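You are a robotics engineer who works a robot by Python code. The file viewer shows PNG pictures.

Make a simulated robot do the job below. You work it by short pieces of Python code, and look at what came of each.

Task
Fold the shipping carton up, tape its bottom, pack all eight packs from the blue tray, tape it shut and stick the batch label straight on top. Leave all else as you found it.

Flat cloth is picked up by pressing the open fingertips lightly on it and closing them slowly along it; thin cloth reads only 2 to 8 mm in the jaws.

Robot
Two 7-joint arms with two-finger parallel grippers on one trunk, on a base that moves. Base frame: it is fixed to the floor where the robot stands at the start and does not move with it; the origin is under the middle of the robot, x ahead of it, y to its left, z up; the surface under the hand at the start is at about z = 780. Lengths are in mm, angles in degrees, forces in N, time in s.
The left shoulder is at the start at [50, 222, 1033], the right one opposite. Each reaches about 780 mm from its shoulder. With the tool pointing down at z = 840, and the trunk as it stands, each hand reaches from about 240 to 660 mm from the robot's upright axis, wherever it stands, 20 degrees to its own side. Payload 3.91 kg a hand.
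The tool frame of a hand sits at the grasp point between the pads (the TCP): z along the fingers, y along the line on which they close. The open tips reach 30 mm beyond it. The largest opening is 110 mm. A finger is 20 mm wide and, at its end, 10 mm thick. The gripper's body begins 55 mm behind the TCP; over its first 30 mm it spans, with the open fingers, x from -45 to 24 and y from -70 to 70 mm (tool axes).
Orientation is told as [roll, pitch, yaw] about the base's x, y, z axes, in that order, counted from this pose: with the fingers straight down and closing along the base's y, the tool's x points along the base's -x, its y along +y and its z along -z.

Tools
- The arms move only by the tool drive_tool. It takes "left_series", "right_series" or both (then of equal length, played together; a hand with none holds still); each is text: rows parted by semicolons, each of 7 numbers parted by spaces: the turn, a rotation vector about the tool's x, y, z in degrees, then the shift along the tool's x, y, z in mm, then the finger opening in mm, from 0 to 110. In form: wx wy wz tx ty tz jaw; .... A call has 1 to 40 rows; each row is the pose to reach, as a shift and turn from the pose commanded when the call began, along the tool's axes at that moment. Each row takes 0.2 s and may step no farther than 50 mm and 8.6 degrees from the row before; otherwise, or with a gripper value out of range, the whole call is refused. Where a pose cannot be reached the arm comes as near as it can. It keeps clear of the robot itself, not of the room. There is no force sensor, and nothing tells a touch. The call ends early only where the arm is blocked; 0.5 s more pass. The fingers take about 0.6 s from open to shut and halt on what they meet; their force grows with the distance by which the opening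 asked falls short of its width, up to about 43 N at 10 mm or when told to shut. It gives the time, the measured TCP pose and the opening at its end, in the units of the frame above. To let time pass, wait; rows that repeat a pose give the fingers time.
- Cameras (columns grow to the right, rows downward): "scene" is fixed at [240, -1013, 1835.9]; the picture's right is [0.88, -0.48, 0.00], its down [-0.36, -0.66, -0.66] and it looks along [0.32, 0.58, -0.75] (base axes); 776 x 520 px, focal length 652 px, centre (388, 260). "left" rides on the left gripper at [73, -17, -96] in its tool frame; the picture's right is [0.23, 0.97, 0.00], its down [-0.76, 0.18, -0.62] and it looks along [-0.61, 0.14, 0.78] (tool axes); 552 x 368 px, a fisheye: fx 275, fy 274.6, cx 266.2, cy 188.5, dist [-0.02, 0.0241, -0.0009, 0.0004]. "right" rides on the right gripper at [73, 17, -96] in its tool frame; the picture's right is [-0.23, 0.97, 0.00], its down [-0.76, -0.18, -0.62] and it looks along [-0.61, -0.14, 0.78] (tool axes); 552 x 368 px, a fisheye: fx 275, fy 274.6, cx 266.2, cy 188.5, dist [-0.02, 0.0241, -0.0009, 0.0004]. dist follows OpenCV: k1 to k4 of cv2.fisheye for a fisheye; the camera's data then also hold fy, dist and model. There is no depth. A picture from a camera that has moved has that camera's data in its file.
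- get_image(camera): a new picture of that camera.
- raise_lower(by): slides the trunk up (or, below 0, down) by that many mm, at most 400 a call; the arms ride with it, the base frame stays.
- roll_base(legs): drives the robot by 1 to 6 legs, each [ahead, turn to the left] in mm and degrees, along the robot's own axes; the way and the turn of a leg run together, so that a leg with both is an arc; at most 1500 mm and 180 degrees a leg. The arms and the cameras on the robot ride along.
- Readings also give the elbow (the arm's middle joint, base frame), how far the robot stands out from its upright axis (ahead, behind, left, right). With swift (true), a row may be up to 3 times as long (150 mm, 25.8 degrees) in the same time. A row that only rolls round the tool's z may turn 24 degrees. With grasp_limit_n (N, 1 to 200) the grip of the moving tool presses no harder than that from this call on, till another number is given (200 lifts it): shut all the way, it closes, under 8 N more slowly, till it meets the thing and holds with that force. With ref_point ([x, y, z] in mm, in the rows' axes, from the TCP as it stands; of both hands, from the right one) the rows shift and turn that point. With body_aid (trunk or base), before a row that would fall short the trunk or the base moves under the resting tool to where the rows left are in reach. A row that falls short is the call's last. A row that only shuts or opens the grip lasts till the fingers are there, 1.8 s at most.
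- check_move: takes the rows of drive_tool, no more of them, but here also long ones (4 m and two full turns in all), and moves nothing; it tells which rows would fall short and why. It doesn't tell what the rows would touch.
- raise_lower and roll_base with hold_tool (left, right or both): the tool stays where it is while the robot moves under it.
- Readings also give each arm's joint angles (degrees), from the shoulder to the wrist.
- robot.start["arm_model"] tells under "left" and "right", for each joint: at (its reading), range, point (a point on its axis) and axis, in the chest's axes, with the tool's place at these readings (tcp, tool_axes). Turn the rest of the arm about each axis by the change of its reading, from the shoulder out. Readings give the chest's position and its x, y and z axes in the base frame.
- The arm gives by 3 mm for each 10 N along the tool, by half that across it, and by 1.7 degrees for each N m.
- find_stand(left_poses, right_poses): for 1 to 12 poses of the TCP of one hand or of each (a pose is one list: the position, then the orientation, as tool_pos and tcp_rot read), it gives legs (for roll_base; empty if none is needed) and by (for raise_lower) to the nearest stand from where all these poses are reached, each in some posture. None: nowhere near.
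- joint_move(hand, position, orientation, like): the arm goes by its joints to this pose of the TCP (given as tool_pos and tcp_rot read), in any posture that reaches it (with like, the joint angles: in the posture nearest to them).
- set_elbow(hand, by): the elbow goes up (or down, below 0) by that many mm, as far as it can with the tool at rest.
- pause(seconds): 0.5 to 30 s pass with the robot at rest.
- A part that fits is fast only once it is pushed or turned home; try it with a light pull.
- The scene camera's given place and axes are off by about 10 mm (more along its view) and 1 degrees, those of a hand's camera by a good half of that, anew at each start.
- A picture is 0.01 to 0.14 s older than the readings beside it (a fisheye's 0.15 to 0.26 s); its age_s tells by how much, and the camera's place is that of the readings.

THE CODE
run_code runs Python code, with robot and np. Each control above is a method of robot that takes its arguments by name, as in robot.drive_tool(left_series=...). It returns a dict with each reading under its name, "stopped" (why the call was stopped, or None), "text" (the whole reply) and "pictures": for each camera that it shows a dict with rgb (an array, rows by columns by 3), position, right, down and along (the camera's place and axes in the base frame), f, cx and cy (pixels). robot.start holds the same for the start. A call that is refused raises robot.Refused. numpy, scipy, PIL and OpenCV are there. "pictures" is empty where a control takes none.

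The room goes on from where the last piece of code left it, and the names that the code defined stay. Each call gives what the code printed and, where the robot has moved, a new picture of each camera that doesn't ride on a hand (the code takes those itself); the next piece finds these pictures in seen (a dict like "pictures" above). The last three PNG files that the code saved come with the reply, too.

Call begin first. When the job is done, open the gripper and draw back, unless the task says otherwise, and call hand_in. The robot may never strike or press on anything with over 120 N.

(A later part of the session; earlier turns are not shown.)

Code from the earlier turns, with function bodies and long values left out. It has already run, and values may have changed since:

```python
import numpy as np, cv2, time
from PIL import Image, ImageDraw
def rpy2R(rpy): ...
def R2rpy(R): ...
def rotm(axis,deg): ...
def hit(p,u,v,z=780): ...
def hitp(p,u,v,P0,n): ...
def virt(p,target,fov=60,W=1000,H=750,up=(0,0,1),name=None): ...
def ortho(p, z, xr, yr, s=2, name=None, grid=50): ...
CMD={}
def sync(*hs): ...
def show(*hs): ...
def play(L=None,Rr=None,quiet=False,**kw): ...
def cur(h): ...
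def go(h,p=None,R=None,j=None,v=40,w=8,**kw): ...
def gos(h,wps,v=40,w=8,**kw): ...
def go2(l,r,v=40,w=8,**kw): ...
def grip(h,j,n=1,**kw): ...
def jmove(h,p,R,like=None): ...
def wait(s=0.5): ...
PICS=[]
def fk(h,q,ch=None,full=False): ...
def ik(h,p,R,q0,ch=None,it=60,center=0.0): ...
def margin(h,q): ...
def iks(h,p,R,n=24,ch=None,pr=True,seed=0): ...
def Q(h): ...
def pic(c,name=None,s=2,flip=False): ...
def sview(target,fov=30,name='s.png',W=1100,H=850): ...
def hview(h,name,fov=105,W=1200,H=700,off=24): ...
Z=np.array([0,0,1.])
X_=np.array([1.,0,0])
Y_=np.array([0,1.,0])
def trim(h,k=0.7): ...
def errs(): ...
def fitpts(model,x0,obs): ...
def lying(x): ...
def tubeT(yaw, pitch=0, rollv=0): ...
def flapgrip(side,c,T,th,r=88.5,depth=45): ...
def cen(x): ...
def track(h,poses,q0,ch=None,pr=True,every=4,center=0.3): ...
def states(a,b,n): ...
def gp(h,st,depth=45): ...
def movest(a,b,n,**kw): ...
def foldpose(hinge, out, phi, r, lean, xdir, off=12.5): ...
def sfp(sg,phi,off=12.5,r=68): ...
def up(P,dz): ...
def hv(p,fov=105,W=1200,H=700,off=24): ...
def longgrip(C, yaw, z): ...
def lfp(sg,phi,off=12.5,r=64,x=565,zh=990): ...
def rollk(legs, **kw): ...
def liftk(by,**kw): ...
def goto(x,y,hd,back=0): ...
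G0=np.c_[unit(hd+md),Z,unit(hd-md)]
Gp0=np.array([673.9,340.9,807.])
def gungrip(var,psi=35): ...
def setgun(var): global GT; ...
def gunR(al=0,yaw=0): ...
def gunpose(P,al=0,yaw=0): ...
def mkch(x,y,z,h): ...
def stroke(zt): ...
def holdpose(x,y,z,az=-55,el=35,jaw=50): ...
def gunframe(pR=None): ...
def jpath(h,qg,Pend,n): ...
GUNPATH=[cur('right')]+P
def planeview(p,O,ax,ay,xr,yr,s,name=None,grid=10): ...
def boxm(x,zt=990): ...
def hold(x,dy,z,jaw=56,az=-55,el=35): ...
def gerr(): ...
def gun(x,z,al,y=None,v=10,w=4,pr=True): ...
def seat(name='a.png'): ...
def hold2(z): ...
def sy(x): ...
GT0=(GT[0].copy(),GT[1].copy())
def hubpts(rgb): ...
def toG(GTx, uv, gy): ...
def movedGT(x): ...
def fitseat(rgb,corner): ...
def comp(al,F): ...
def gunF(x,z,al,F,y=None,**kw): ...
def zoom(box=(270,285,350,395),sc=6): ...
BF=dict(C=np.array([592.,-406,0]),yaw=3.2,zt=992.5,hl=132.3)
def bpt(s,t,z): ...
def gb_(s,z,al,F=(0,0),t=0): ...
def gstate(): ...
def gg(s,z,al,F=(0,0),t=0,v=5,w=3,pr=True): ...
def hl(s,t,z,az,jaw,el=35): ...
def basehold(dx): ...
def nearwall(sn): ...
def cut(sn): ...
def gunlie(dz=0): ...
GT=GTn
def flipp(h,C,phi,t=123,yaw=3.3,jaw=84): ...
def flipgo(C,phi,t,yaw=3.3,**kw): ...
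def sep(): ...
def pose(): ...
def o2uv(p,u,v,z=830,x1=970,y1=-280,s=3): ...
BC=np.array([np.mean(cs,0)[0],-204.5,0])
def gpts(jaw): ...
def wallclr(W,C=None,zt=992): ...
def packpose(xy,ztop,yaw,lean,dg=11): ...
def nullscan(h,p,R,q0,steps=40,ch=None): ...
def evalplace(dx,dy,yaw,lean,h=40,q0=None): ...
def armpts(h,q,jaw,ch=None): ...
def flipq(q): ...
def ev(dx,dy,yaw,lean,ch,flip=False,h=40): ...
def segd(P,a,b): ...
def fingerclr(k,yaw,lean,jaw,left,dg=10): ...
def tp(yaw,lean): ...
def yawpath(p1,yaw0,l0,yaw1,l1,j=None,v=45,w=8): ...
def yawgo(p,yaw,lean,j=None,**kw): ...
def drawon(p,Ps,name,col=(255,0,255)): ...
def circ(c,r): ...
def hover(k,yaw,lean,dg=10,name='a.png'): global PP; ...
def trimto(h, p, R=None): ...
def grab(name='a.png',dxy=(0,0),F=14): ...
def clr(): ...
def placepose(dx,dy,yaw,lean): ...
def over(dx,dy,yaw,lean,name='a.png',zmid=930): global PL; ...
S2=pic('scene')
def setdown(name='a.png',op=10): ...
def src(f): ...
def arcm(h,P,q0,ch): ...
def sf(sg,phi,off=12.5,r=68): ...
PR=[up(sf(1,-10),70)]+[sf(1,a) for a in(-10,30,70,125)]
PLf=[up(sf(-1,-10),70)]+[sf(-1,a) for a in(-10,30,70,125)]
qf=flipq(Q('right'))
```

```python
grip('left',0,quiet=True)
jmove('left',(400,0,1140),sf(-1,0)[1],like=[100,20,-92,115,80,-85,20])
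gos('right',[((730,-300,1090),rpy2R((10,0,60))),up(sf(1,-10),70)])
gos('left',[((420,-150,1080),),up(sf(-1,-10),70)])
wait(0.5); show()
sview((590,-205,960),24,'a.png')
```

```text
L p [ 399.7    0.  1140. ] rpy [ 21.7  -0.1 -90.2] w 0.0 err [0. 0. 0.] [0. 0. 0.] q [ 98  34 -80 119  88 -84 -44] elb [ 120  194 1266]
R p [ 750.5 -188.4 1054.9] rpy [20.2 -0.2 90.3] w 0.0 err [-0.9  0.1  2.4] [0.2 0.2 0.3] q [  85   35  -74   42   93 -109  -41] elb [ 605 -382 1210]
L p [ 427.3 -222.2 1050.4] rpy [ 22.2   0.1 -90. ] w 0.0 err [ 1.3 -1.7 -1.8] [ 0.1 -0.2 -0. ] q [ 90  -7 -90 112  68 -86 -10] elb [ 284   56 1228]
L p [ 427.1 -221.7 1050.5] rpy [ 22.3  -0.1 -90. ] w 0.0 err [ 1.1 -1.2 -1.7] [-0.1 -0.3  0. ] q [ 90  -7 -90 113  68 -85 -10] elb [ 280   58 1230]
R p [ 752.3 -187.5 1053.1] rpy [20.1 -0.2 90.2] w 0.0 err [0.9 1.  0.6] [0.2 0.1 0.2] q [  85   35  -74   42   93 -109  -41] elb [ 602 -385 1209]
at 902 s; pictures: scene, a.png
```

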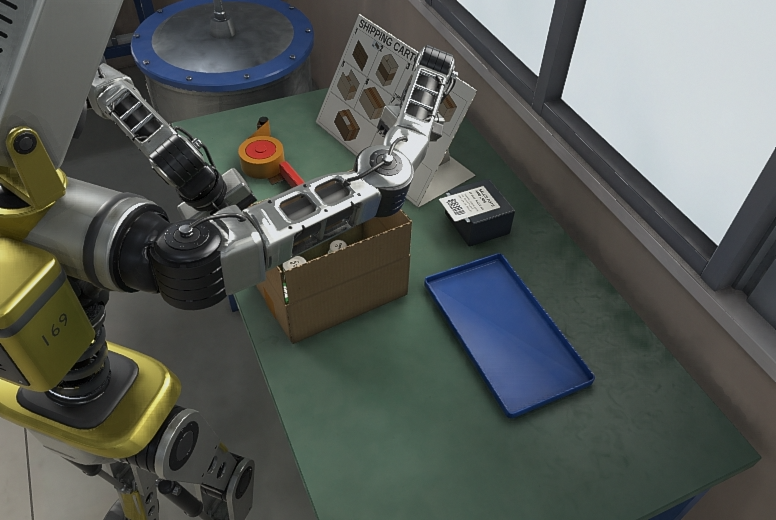

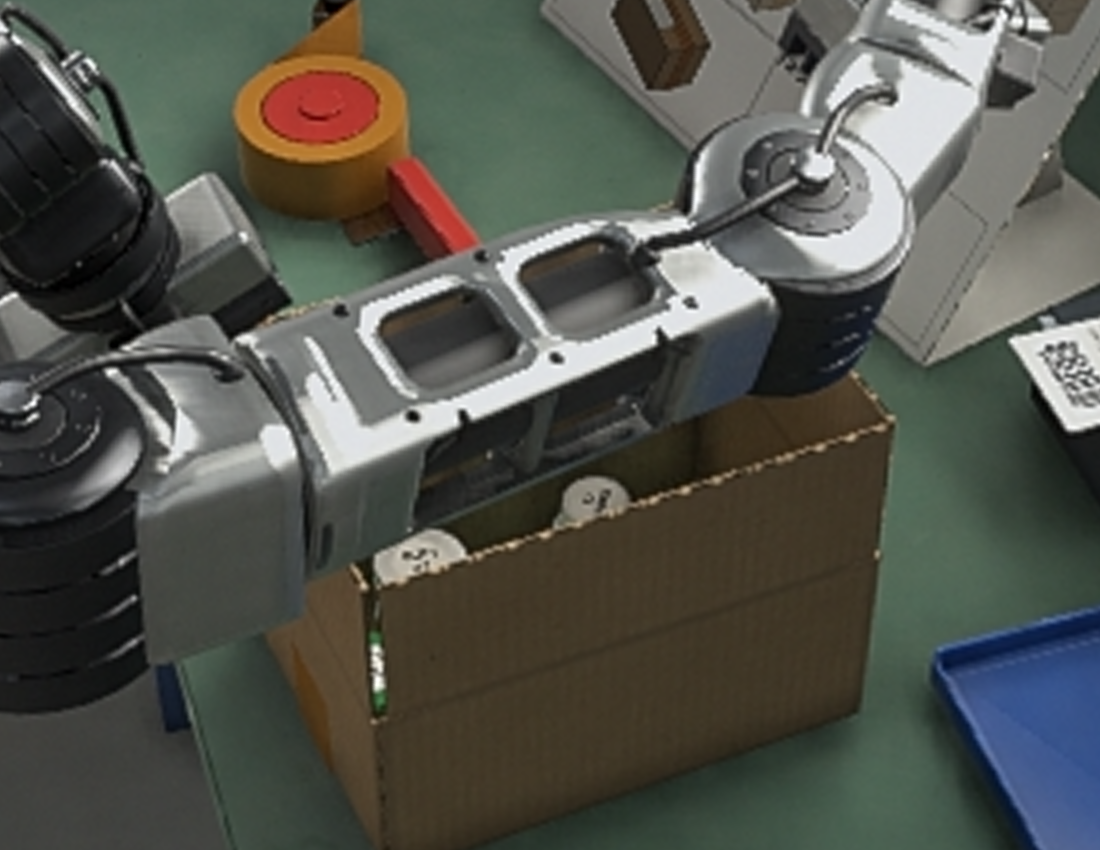

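```python
go2(sf(-1,-10),sf(1,-10),v=20,quiet=True)
A=list(range(-4,51,6))
play([sf(-1,a) for a in A],[sf(1,a) for a in A]); wait(0.5)
hview('left','a.png'); hview('right','b.png'); sview((590,-205,940),24,'c.png')
```

```text
L p [ 495.1 -218.5  971.5] rpy [ 22.   -0.1 -90.1] w 0.0 err [0.9 2.  0.8] [-0.1  0.  -0.1] q [  83  -12 -100   94   62  -73  -19] elb [ 291   32 1194]
R p [ 686.3 -188.9  972.4] rpy [19.7 -0.1 90.1] w 0.0 err [ 3.  -0.4  1.4] [ 0.1 -0.3  0.1] q [ 71  44 -72  68  93 -98 -26] elb [ 603 -433 1165]
at 906 s; pictures: scene, a.png, b.png, c.png
```

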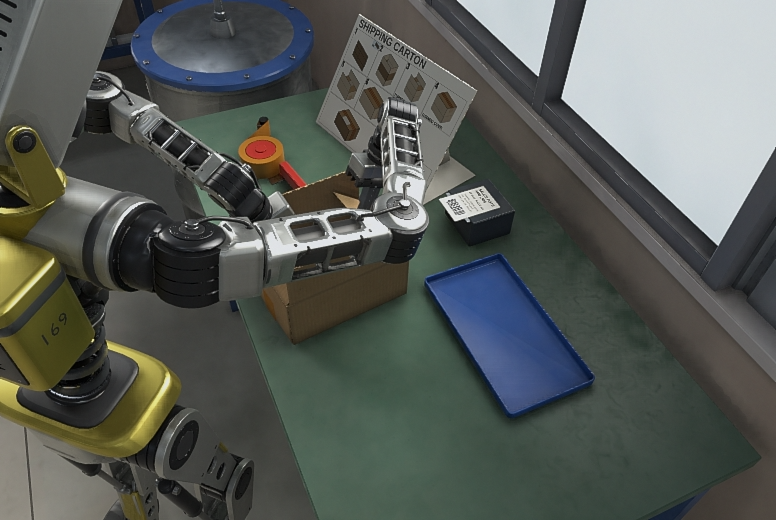

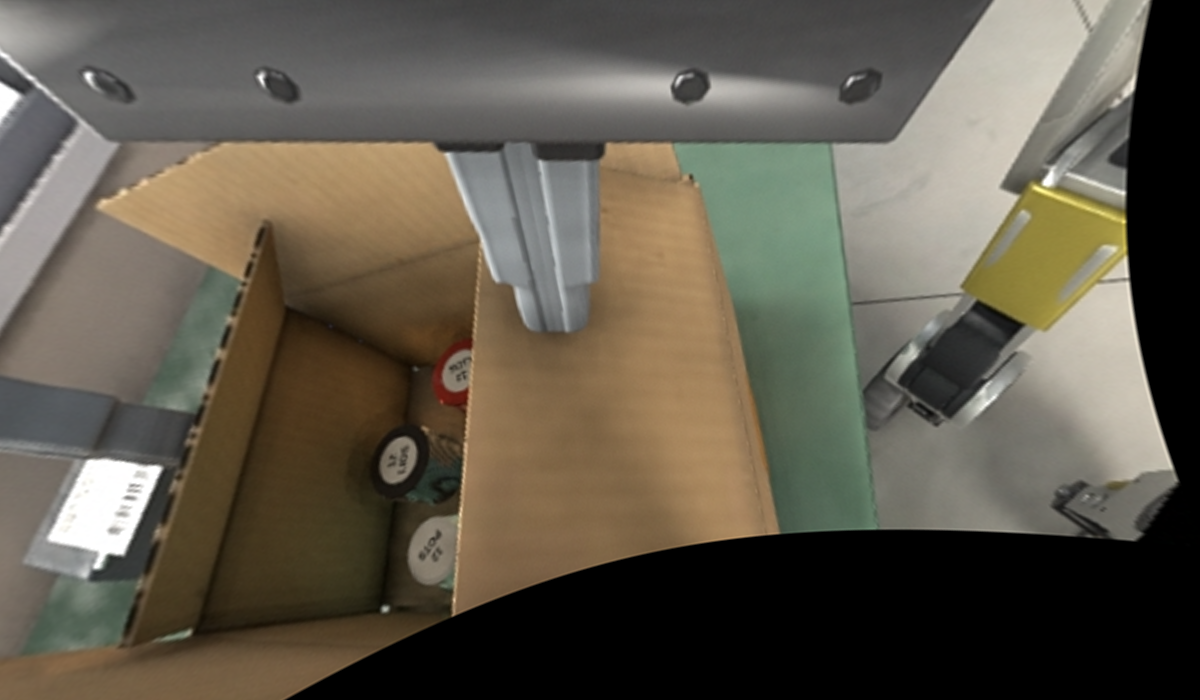

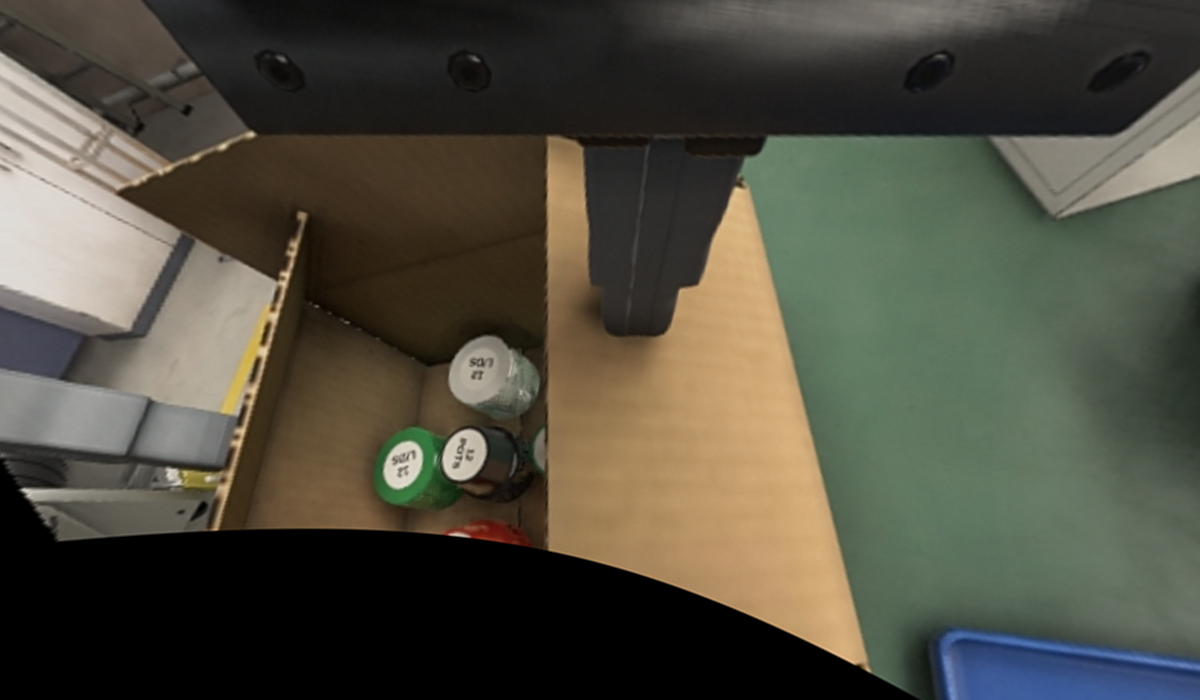

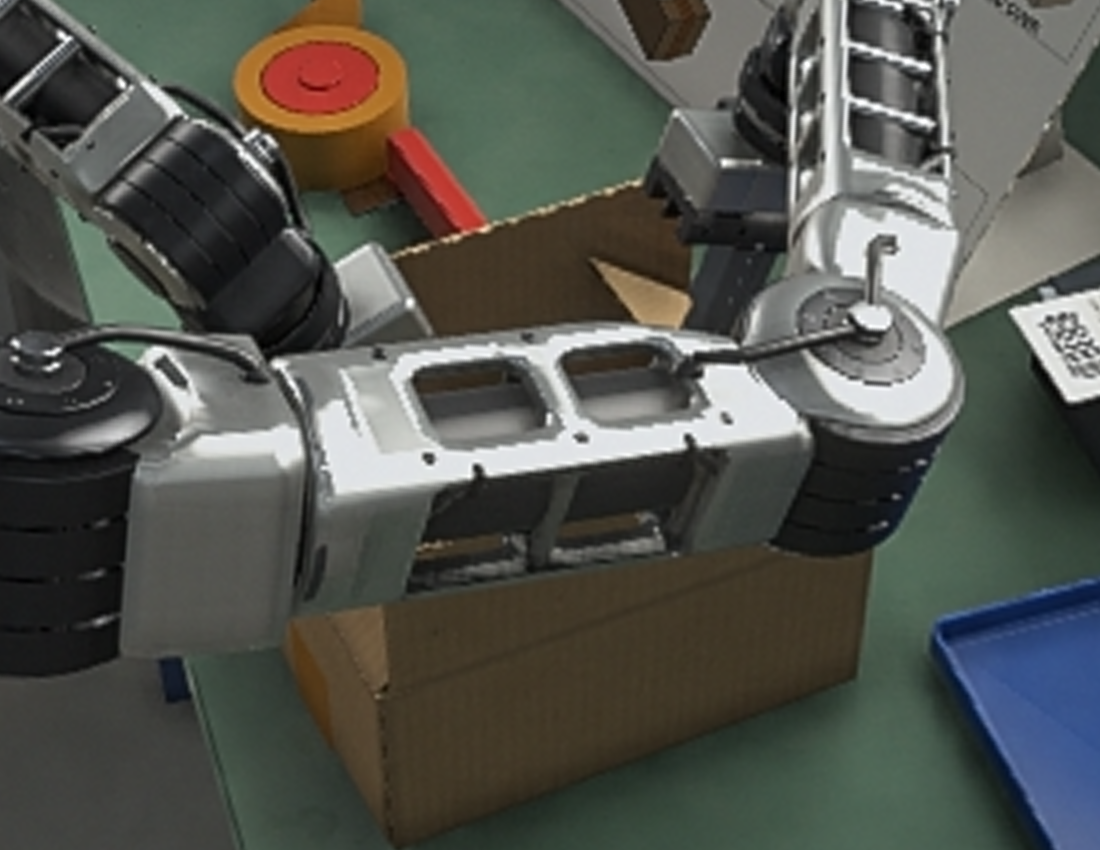

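```python
v=virt(PICS[-1],(590,-205,940),24,1100,850)
print(hit(v,393,846,780),hit(v,857,678,780))
v0=virt(S2,(590,-205,940),24,1100,850); a=np.hstack([v0['rgb'][600:850,250:950],v['rgb'][600:850,250:950]]); Image.fromarray(a).save('c.png')
vr=hv(PICS[-2]); vl=hv(PICS[-3])
print('near flap tip',hitp(vr,303,212,[0,BC[1]+88,0],Y_),'hinge',hitp(vr,308,302,[0,BC[1]+88,0],Y_))
print('far flap tip',hitp(vl,267,222,[0,BC[1]-88,0],Y_),'hinge',hitp(vl,287,307,[0,BC[1]-88,0],Y_))
```

```text
[ 465.4 -297.5  780. ] [ 725.9 -295.   780. ]
near flap tip [ 524.2 -116.5  955.9] hinge [ 454.6 -116.5  894.4]
far flap tip [ 660.2 -292.5  955. ] hinge [ 729.9 -292.5  893.6]
at 906 s; pictures: c.png
```

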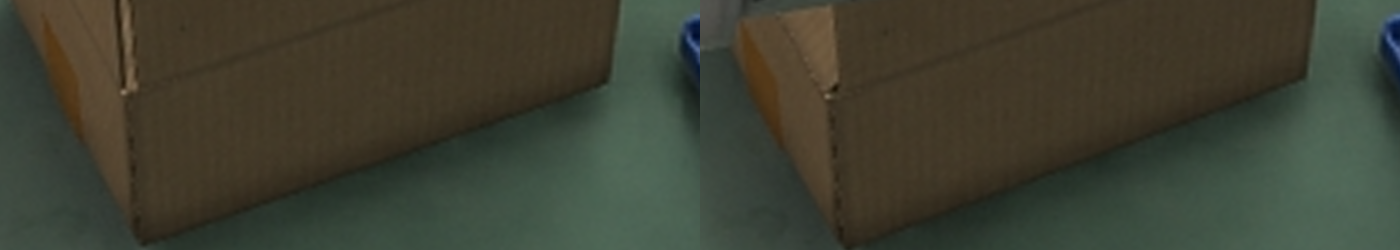

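```python
A=list(range(56,125,6))
play([sf(-1,a) for a in A],[sf(1,a) for a in A]); wait(0.5)
for h in CMD: W,F=armpts(h,Q(h),0); print(h,wallclr(F)[0].min())
hview('left','a.png'); hview('right','b.png')
```

```text
L p [ 515.3 -219.8  896. ] rpy [ 22.3  -0.2 -90.2] w 0.0 err [0.9 0.7 4. ] [-0.2 -0.3 -0.2] q [  75  -15 -107   82   56  -65  -22] elb [ 292   14 1149]
R p [ 664.3 -187.2  894.8] rpy [20.  -0.3 90.1] w 0.0 err [1.3 1.3 2.6] [0.3 0.  0.1] q [ 64  43 -76  68  92 -88 -27] elb [ 592 -437 1129]
left 30.722305148184176
right 32.591184019091486
at 909 s; pictures: scene, a.png, b.png
```

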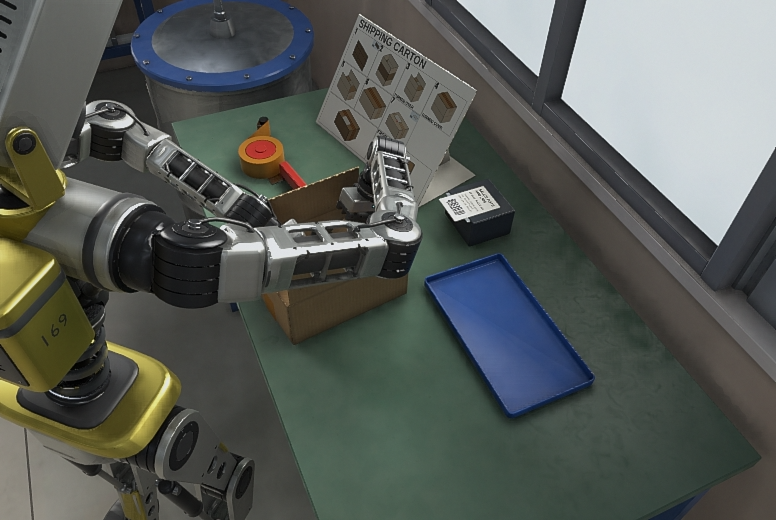

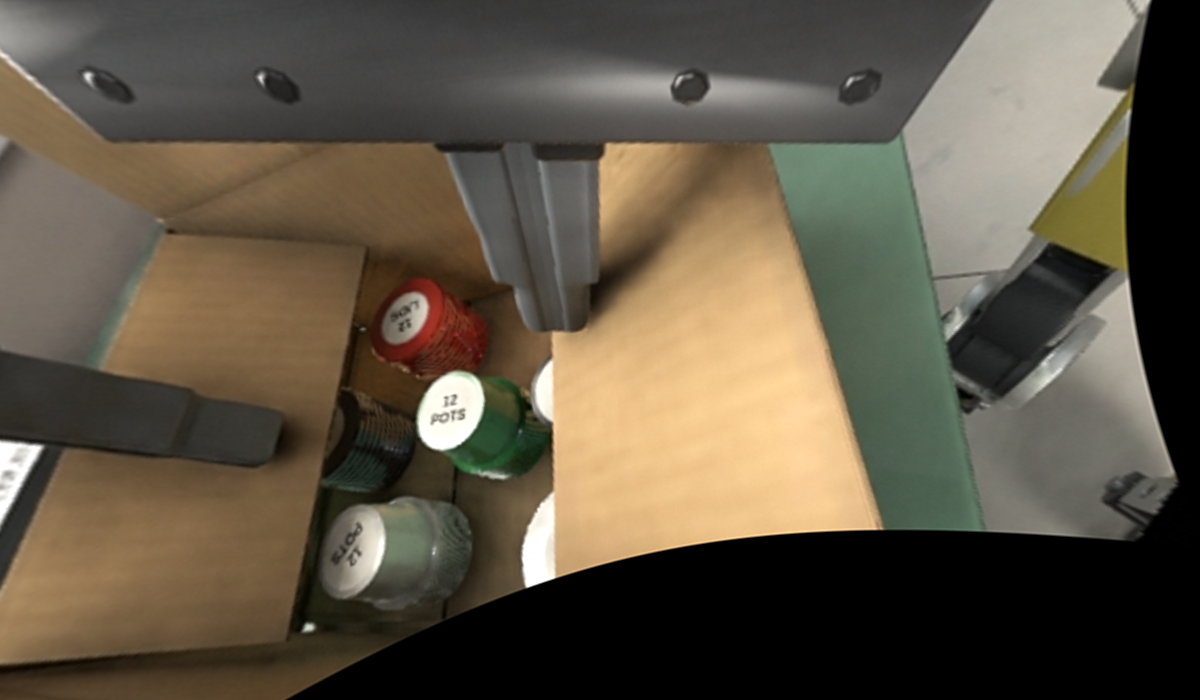

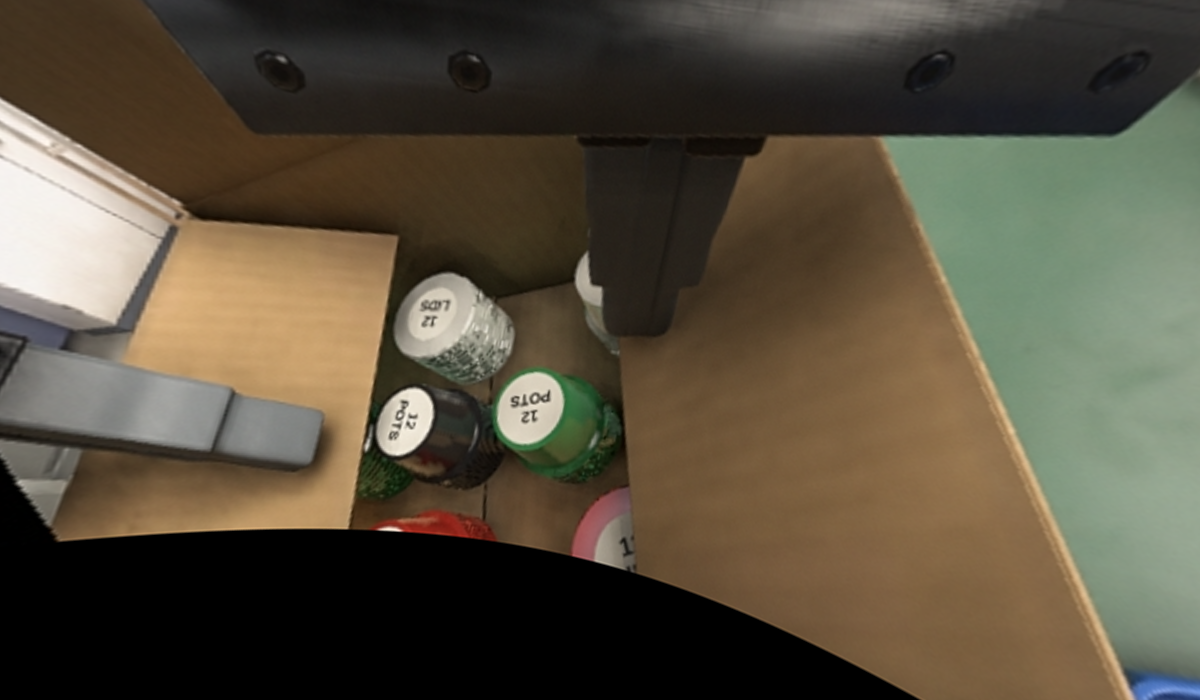

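```python
def flapang(hp,tp_): d=tp_-hp; return np.degrees(np.arctan2(abs(d[0]),d[2]))
vr=hv(PICS[-1]); vl=hv(PICS[-2])
a,b=hitp(vr,188,220,[0,BC[1]+88,0],Y_),hitp(vr,398,236,[0,BC[1]+88,0],Y_); print(a,b,flapang(a,b))
a,b=hitp(vl,166,233,[0,BC[1]-87,0],Y_),hitp(vl,366,247,[0,BC[1]-87,0],Y_); print(a,b,flapang(a,b))
wait(4)
A=list(range(116,73,-6))
play([sf(-1,a) for a in A],[sf(1,a) for a in A],quiet=True); wait(1.0)
hview('left','a.png'); hview('right','b.png')
```

```text
[ 450.7 -116.5  895. ] [ 533.4 -116.5  853.1] 116.90292091782625
[ 731.3 -291.5  894.8] [ 649.7 -291.5  849.1] 119.23764224815001
at 916 s; pictures: scene, a.png, b.png
```

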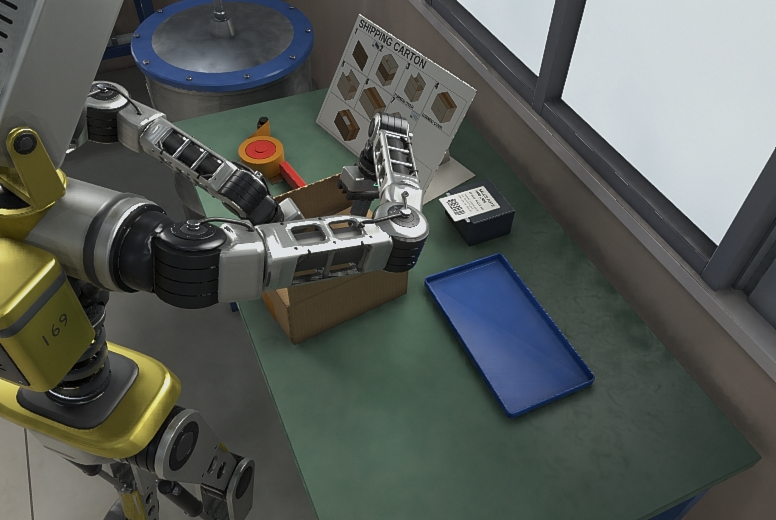

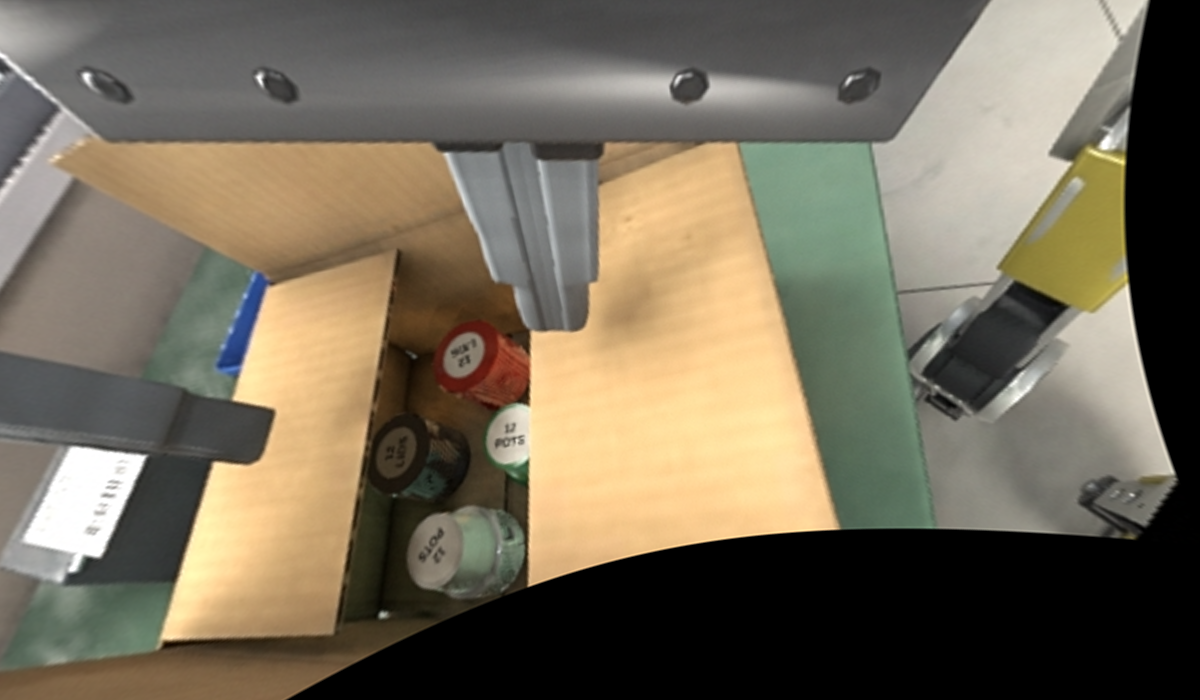

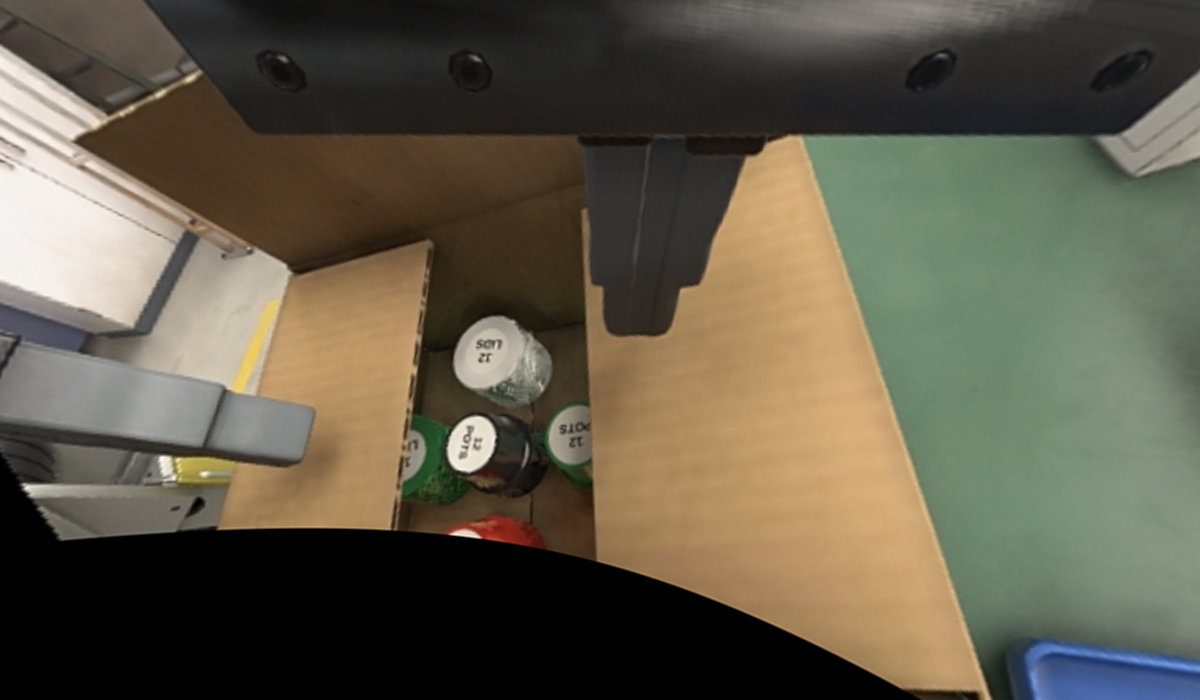

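```python
vr=hv(PICS[-1]); vl=hv(PICS[-2])
a,b=hitp(vr,292,275,[0,BC[1]+88,0],Y_),hitp(vr,429,241,[0,BC[1]+88,0],Y_); print(a,b,flapang(a,b))
a,b=hitp(vl,270,284,[0,BC[1]-87,0],Y_),hitp(vl,397,250,[0,BC[1]-87,0],Y_); print(a,b,flapang(a,b))
l=cur('left'); r=cur('right')
go2((l[0]+[-10,0,130],),(r[0]+[10,0,130],),v=30,quiet=True)
go2(((430,-20,1110),(0,0,-30)),((620,-230,1080),(0,15,0)),v=40)
wait(0.6); B3=pic('right'); ortho(B3,897,(420,760),(-340,-70),s=3,name='a.png'); ortho(B3,992,(420,760),(-340,-70),s=3,name='b.png')
```

```text
[ 452.5 -116.5  895.7] [ 545.  -116.5  894.8] 90.55082819678132
[ 731.3 -291.5  895.6] [ 637.4 -291.5  892.6] 91.81848026309572
L p [ 429.7  -19.5 1110.2] rpy [  0.4  -0.2 -29.6] w 0.0 err [-0.3  0.5  0.2] [ 0.2 -0.4  0.4] q [  92   16  -80   97   93 -100   11] elb [ 203  147 1246]
R p [ 621.6 -229.8 1080.4] rpy [ 0.2 14.7 -0.1] w 0.0 err [1.6 0.2 0.4] [ 0.2 -0.3 -0.2] q [  83   60  -75   99  103 -102   82] elb [ 597 -504 1214]
at 921 s; pictures: scene, a.png, b.png
```

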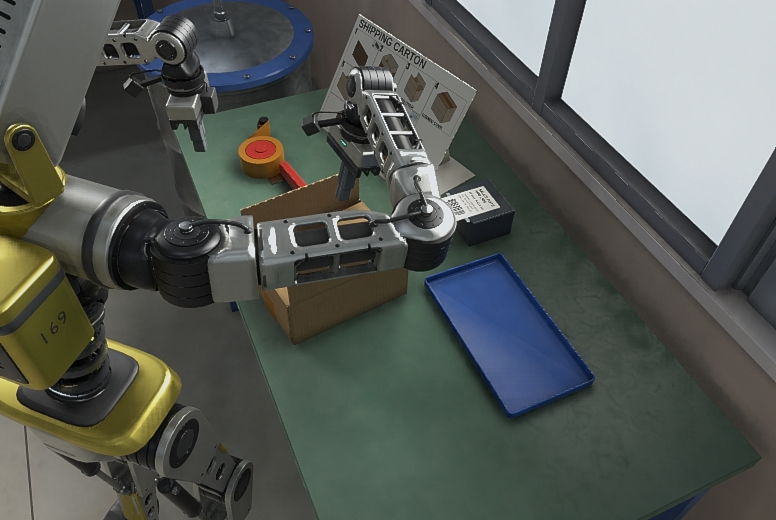

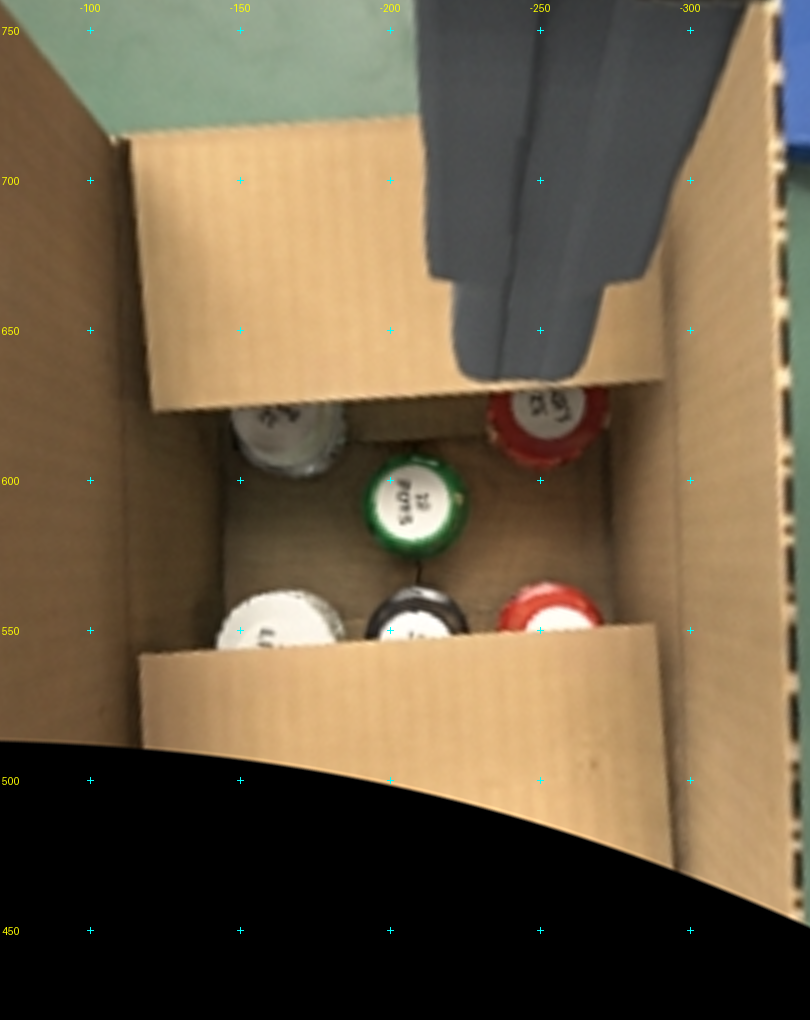

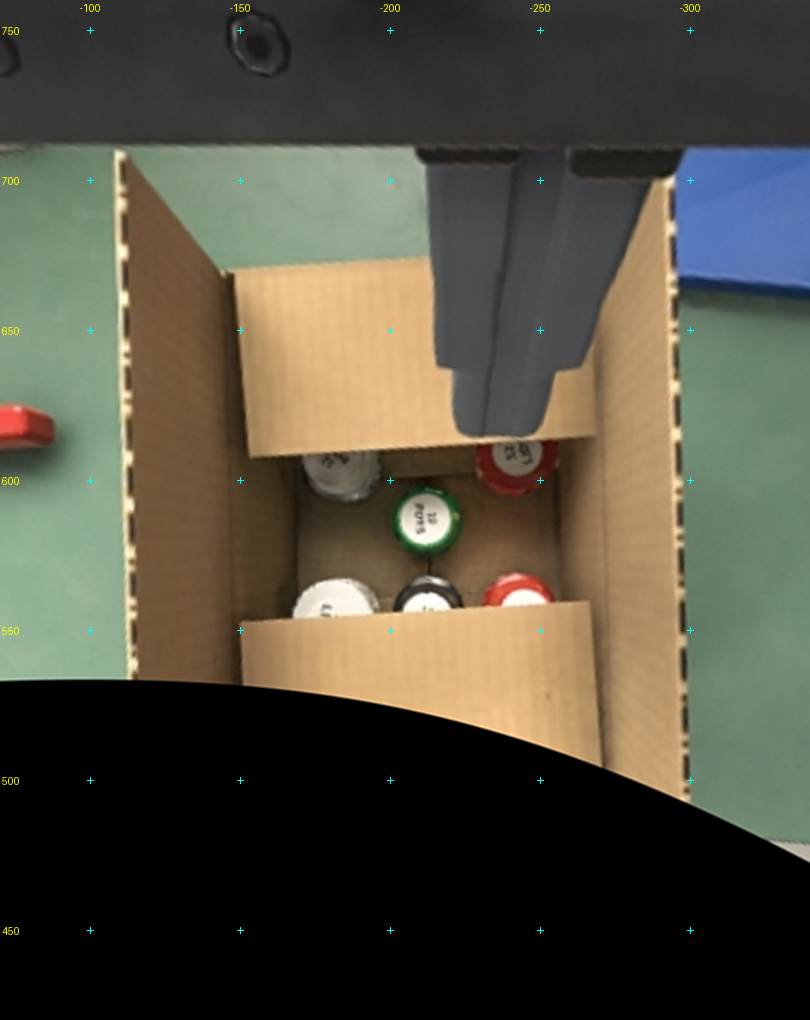

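```python
BC=np.array([587.5,-204.5,0]); BYAW=1.25
go('right',(560,-330,1110),(0,0,30),quiet=True)
goto(40,-207,0,back=90)
rollk([[70,0]]); show()
def lf(sg,phi,off=12.5,r=64,dx=0):
    Rz=rotm(Z,BYAW); return foldpose(BC+Rz@[dx,sg*91.5,900],Rz@(sg*Y_),phi,r,35,Rz@-X_,off)
for h,sg in(('left',1),('right',-1)):
    P=[up(lf(sg,-12),70)]+[lf(sg,a) for a in(-12,30,60,92)]
    print(h,arcm(h,P,Q(h),None))
```

```text
[[-90.   0.]
 [  0.  57.]
 [142.   0.]
 [  0. -97.]]
None [44.8, -206.9, -0.4] [466.0, 293.0, 344.0, 578.0] []
None [114.0, -209.5, -0.4] [467.0, 293.0, 344.0, 578.0] []
L p [ 519.  -199.8 1109.9] rpy [  0.4  -0.1 -70.4] w 0.0 err [0.2 0.9 0.2] [-0.1 -0.4  0.3] q [  92   16  -80   97   93 -100   11] elb [ 458   77 1246]
R p [ 415.  -521.1 1111.3] rpy [  0.    0.  -10.8] w 0.0 err [ 1.8 -0.2  1.7] [-0.  -0.6  0.1] q [  85   82  -69  131  100 -103   61] elb [ 220 -724 1233]
left (np.float64(41.66457063187816), np.float64(58.75523995664224), array([ 69,  48, -67,  97, 101, -73,  45]), array([ 56,  32, -69,  88,  85, -63,  46]))
right (np.float64(40.13344308432645), np.float64(58.750357888765905), array([ 70,  45, -68,  93, 102, -75,  41]), array([ 57,  29, -69,  84,  86, -65,  43]))
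at 933 s; pictures: scene
```

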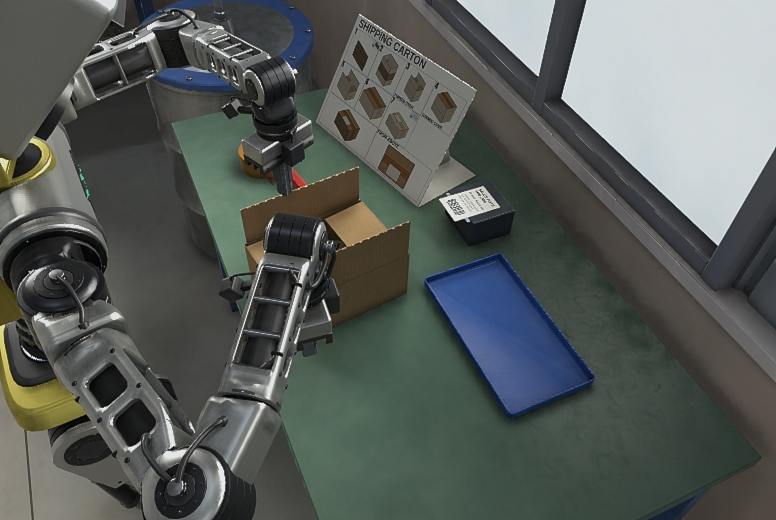

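```python
sync()
go2(up(lf(1,-12),85),up(lf(-1,-12),85),v=40,quiet=True); wait(0.5); trim('left'); trim('right')
go2(lf(1,-12),lf(-1,-12),v=20)
A=list(range(-6,79,6))
play([lf(1,a) for a in A],[lf(-1,a) for a in A]); wait(0.5)
hview('left','a.png'); sview((590,-205,920),24,'c.png')
```

```text
L p [585.3 -76.4 979. ] rpy [-35.    0.1   1.2] w 0.0 err [ 0.6 -1.5  1. ] [-0.   0.1 -0. ] q [ 63  47 -71  94  99 -66  39] elb [ 362  218 1142]
R p [ 591.3 -336.1  978. ] rpy [34.9  0.1  0.9] w 0.0 err [ 1. -2. -0.] [-0.1  0.1 -0.3] q [ 64  44 -72  90 100 -68  36] elb [ 367 -626 1139]
L p [ 587.9 -158.5  948.6] rpy [-34.8  -0.5   1.2] w 0.0 err [1.4 1.9 5. ] [ 0.2 -0.5 -0. ] q [ 63  35 -76  89  91 -61  48] elb [ 397  164 1121]
R p [ 589.3 -254.8  947.7] rpy [34.3 -0.2  0.9] w 0.0 err [ 0.8 -6.2  4.1] [-0.7 -0.2 -0.4] q [ 64  32 -77  86  92 -62  44] elb [ 399 -575 1123]
at 941 s; pictures: scene, a.png, c.png
```

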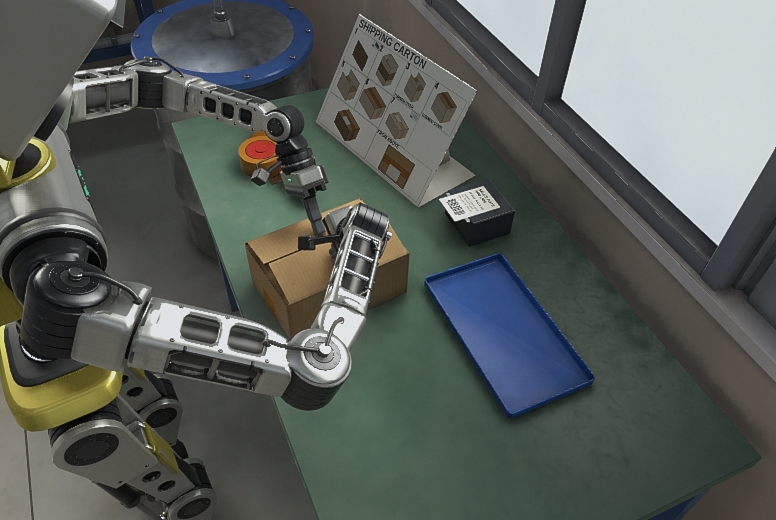

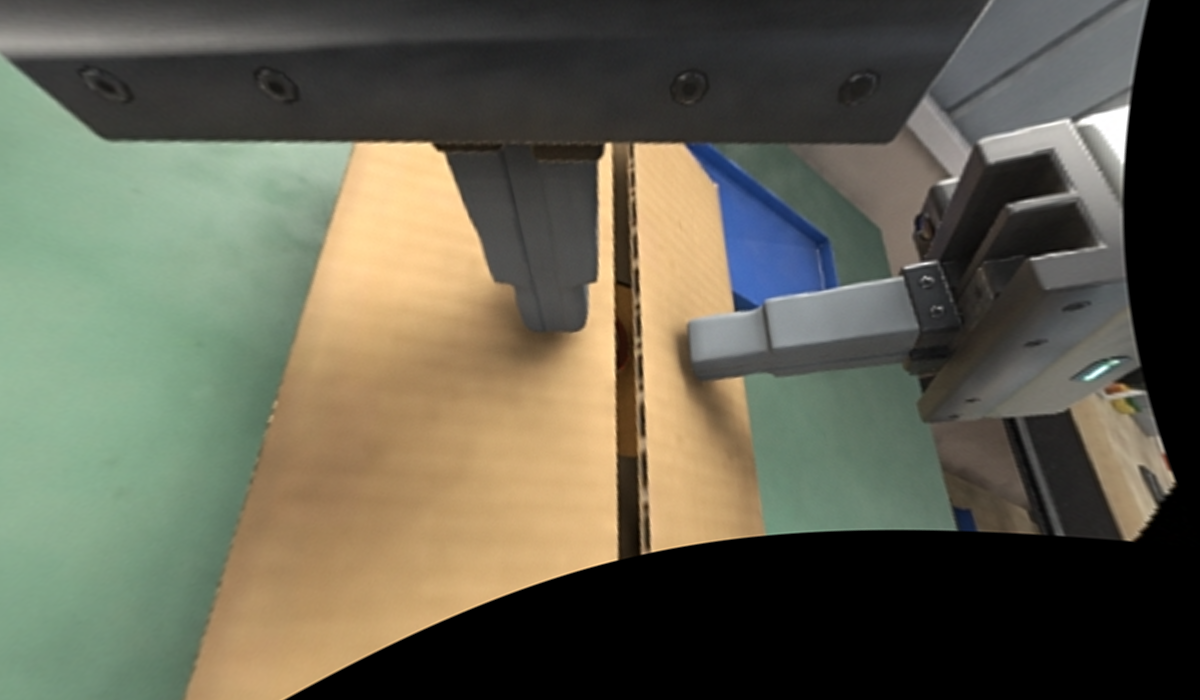

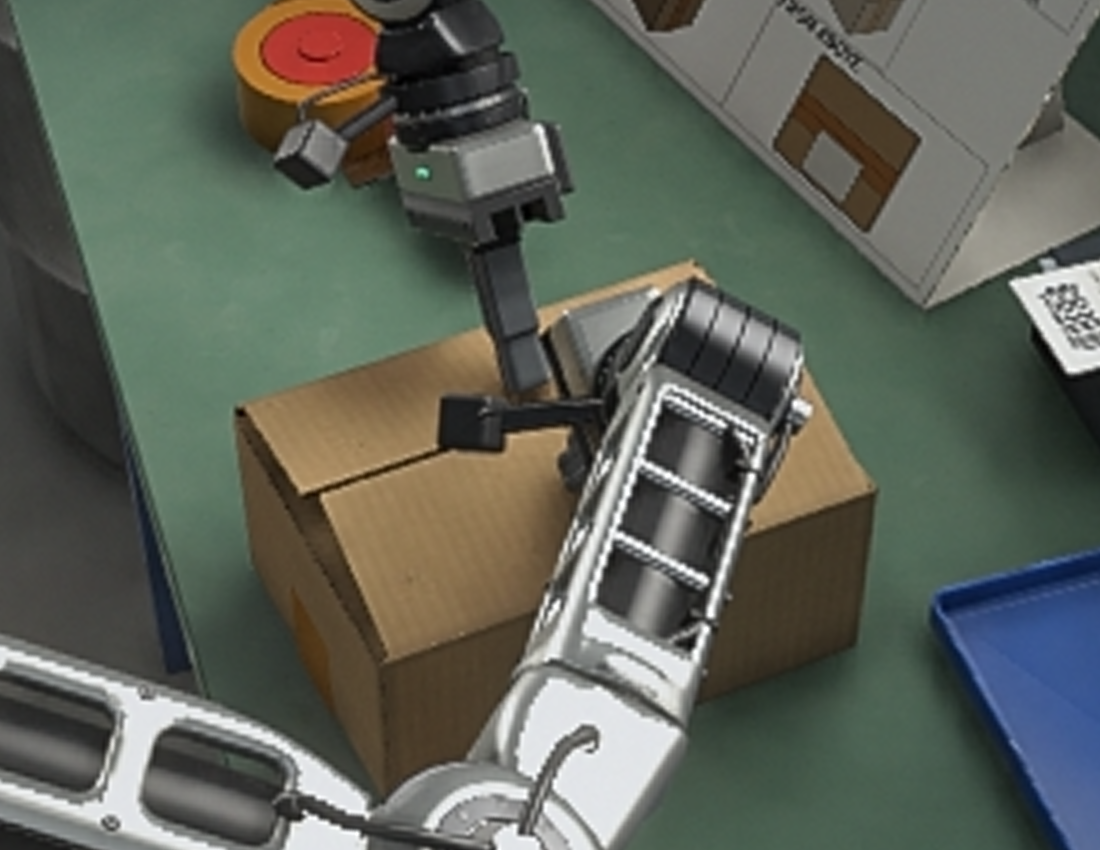

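```python
A=[82,86,90,93,95]
play([lf(1,a) for a in A],[lf(-1,a) for a in A]); wait(0.5)
hview('left','a.png'); sview((500,-205,900),12,'c.png')
```

```text
L p [ 587.8 -163.8  933.2] rpy [-35.   -0.7   1.4] w 0.0 err [1.2 1.4 8.3] [ 0.  -0.7  0.1] q [ 62  34 -76  88  90 -59  46] elb [ 397  166 1112]
R p [ 591.  -248.4  932.9] rpy [34.9 -0.5  0.8] w 0.0 err [ 2.6 -4.6  8. ] [-0.1 -0.5 -0.5] q [ 63  31 -77  85  92 -60  43] elb [ 397 -569 1112]
at 943 s; pictures: scene, a.png, c.png
```

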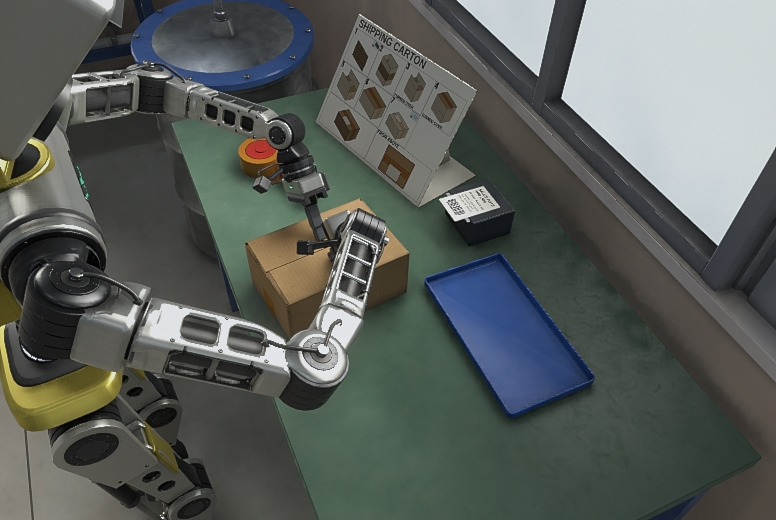

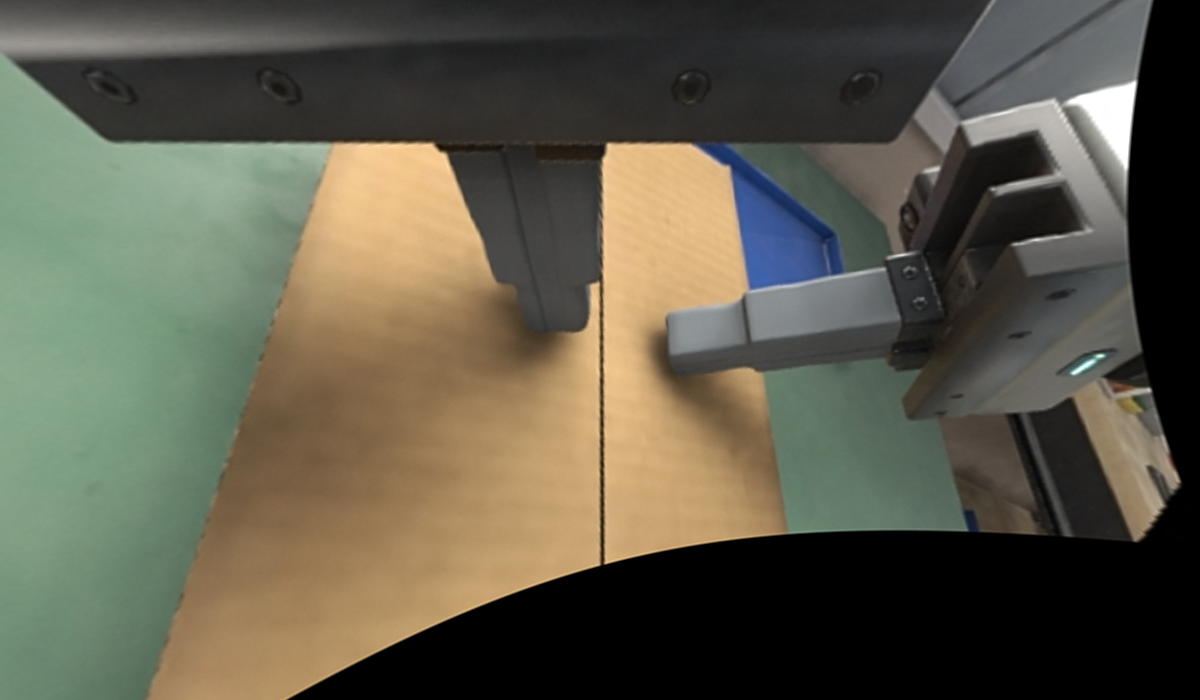

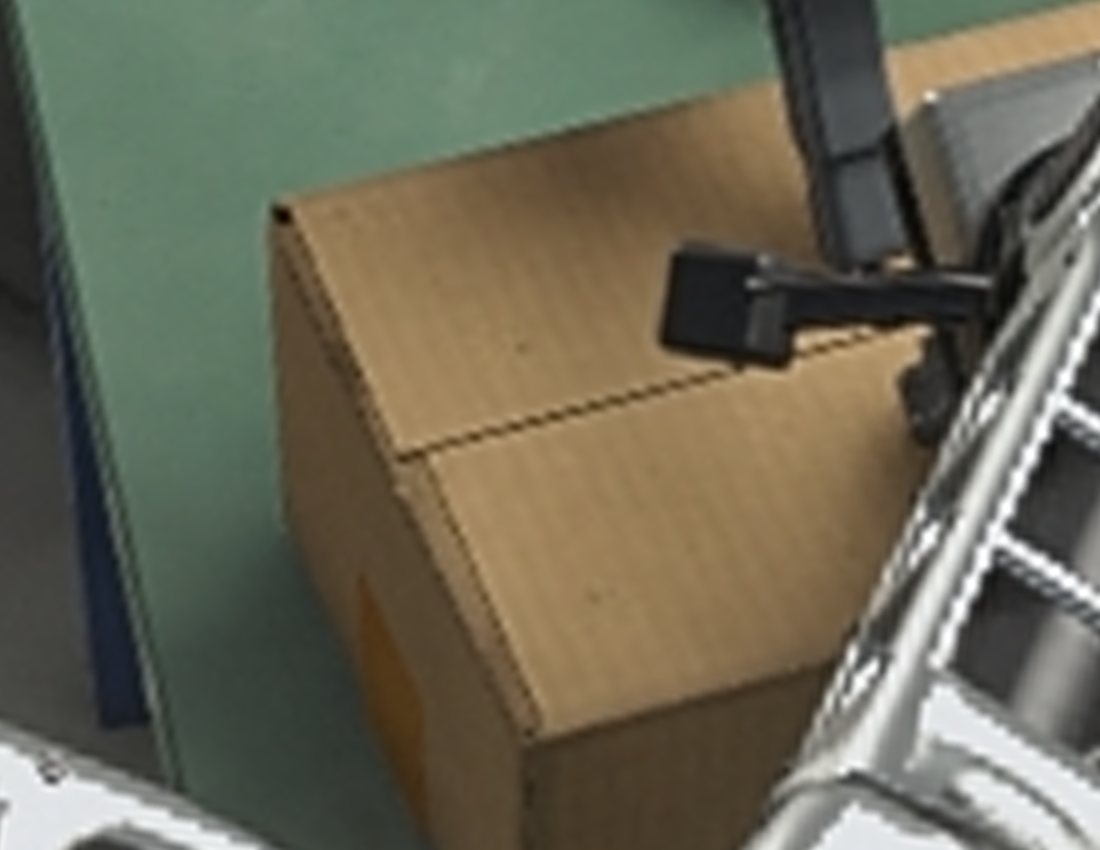

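```python
wait(30); print(errs())
A=[90,84,78,72,66,60,54]
play([lf(1,a) for a in A],[lf(-1,a) for a in A],quiet=True)
go2(up(lf(1,40),80),up(lf(-1,40),80),v=30); wait(0.5)
sview((590,-205,900),20,'c.png')
print(GT0, GT, G0, Gp0, BF)
print(len(GUNPATH), type(GUNPATH[0]), GUNPATH[0], GUNPATH[-1])
```

```text
[array([2.5, 1.1, 8.5]), array([-0.2, -0.7,  0.2]), array([ 2.3, -3.3,  8.7]), array([ 0.1, -0.3, -0.3])]
L p [ 585.7 -132.3 1056.6] rpy [-35.1  -0.2   1.3] w 0.0 err [-0.2 -0.3  1.5] [-0.1 -0.2  0. ] q [ 73  41 -70  96  98 -71  53] elb [ 396  192 1168]
R p [ 591.1 -279.8 1054.8] rpy [34.9  0.   0.9] w 0.0 err [ 2.  -2.8 -0.3] [-0.1 -0.  -0.3] q [ 74  38 -71  93 100 -72  49] elb [ 398 -600 1168]
(array([114.3,   5.5, 162.9]), array([[-0.6,  0.7, -0.4],
       [ 0.6, -0. , -0.8],
       [-0.6, -0.7, -0.4]])) (array([112.4,   7.1, 161.1]), array([[-0.6,  0.7, -0.4],
       [ 0.5, -0. , -0.9],
       [-0.6, -0.7, -0.4]])) [[ 0.8  0.  -0.7]
 [-0.7  0.  -0.8]
 [ 0.   1.   0. ]] [673.9 340.9 807. ] {'C': array([ 591. , -404.5,    0. ]), 'yaw': 3.3, 'zt': 992.5, 'hl': 132.3}
33 <class 'tuple'> (array([ 590.,    0., 1080.]), array([[-0.1,  1. , -0. ],
       [ 0.8,  0.1,  0.6],
       [ 0.6, -0. , -0.8]]), np.float64(0.0)) (array([ 575.7,  -35.5, 1162.9]), array([[ 0.6, -0.7,  0.4],
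       [-0.6,  0. ,  0.8],
       [-0.6, -0.7, -0.4]]), np.float64(0.0))
at 977 s; pictures: scene, c.png
```

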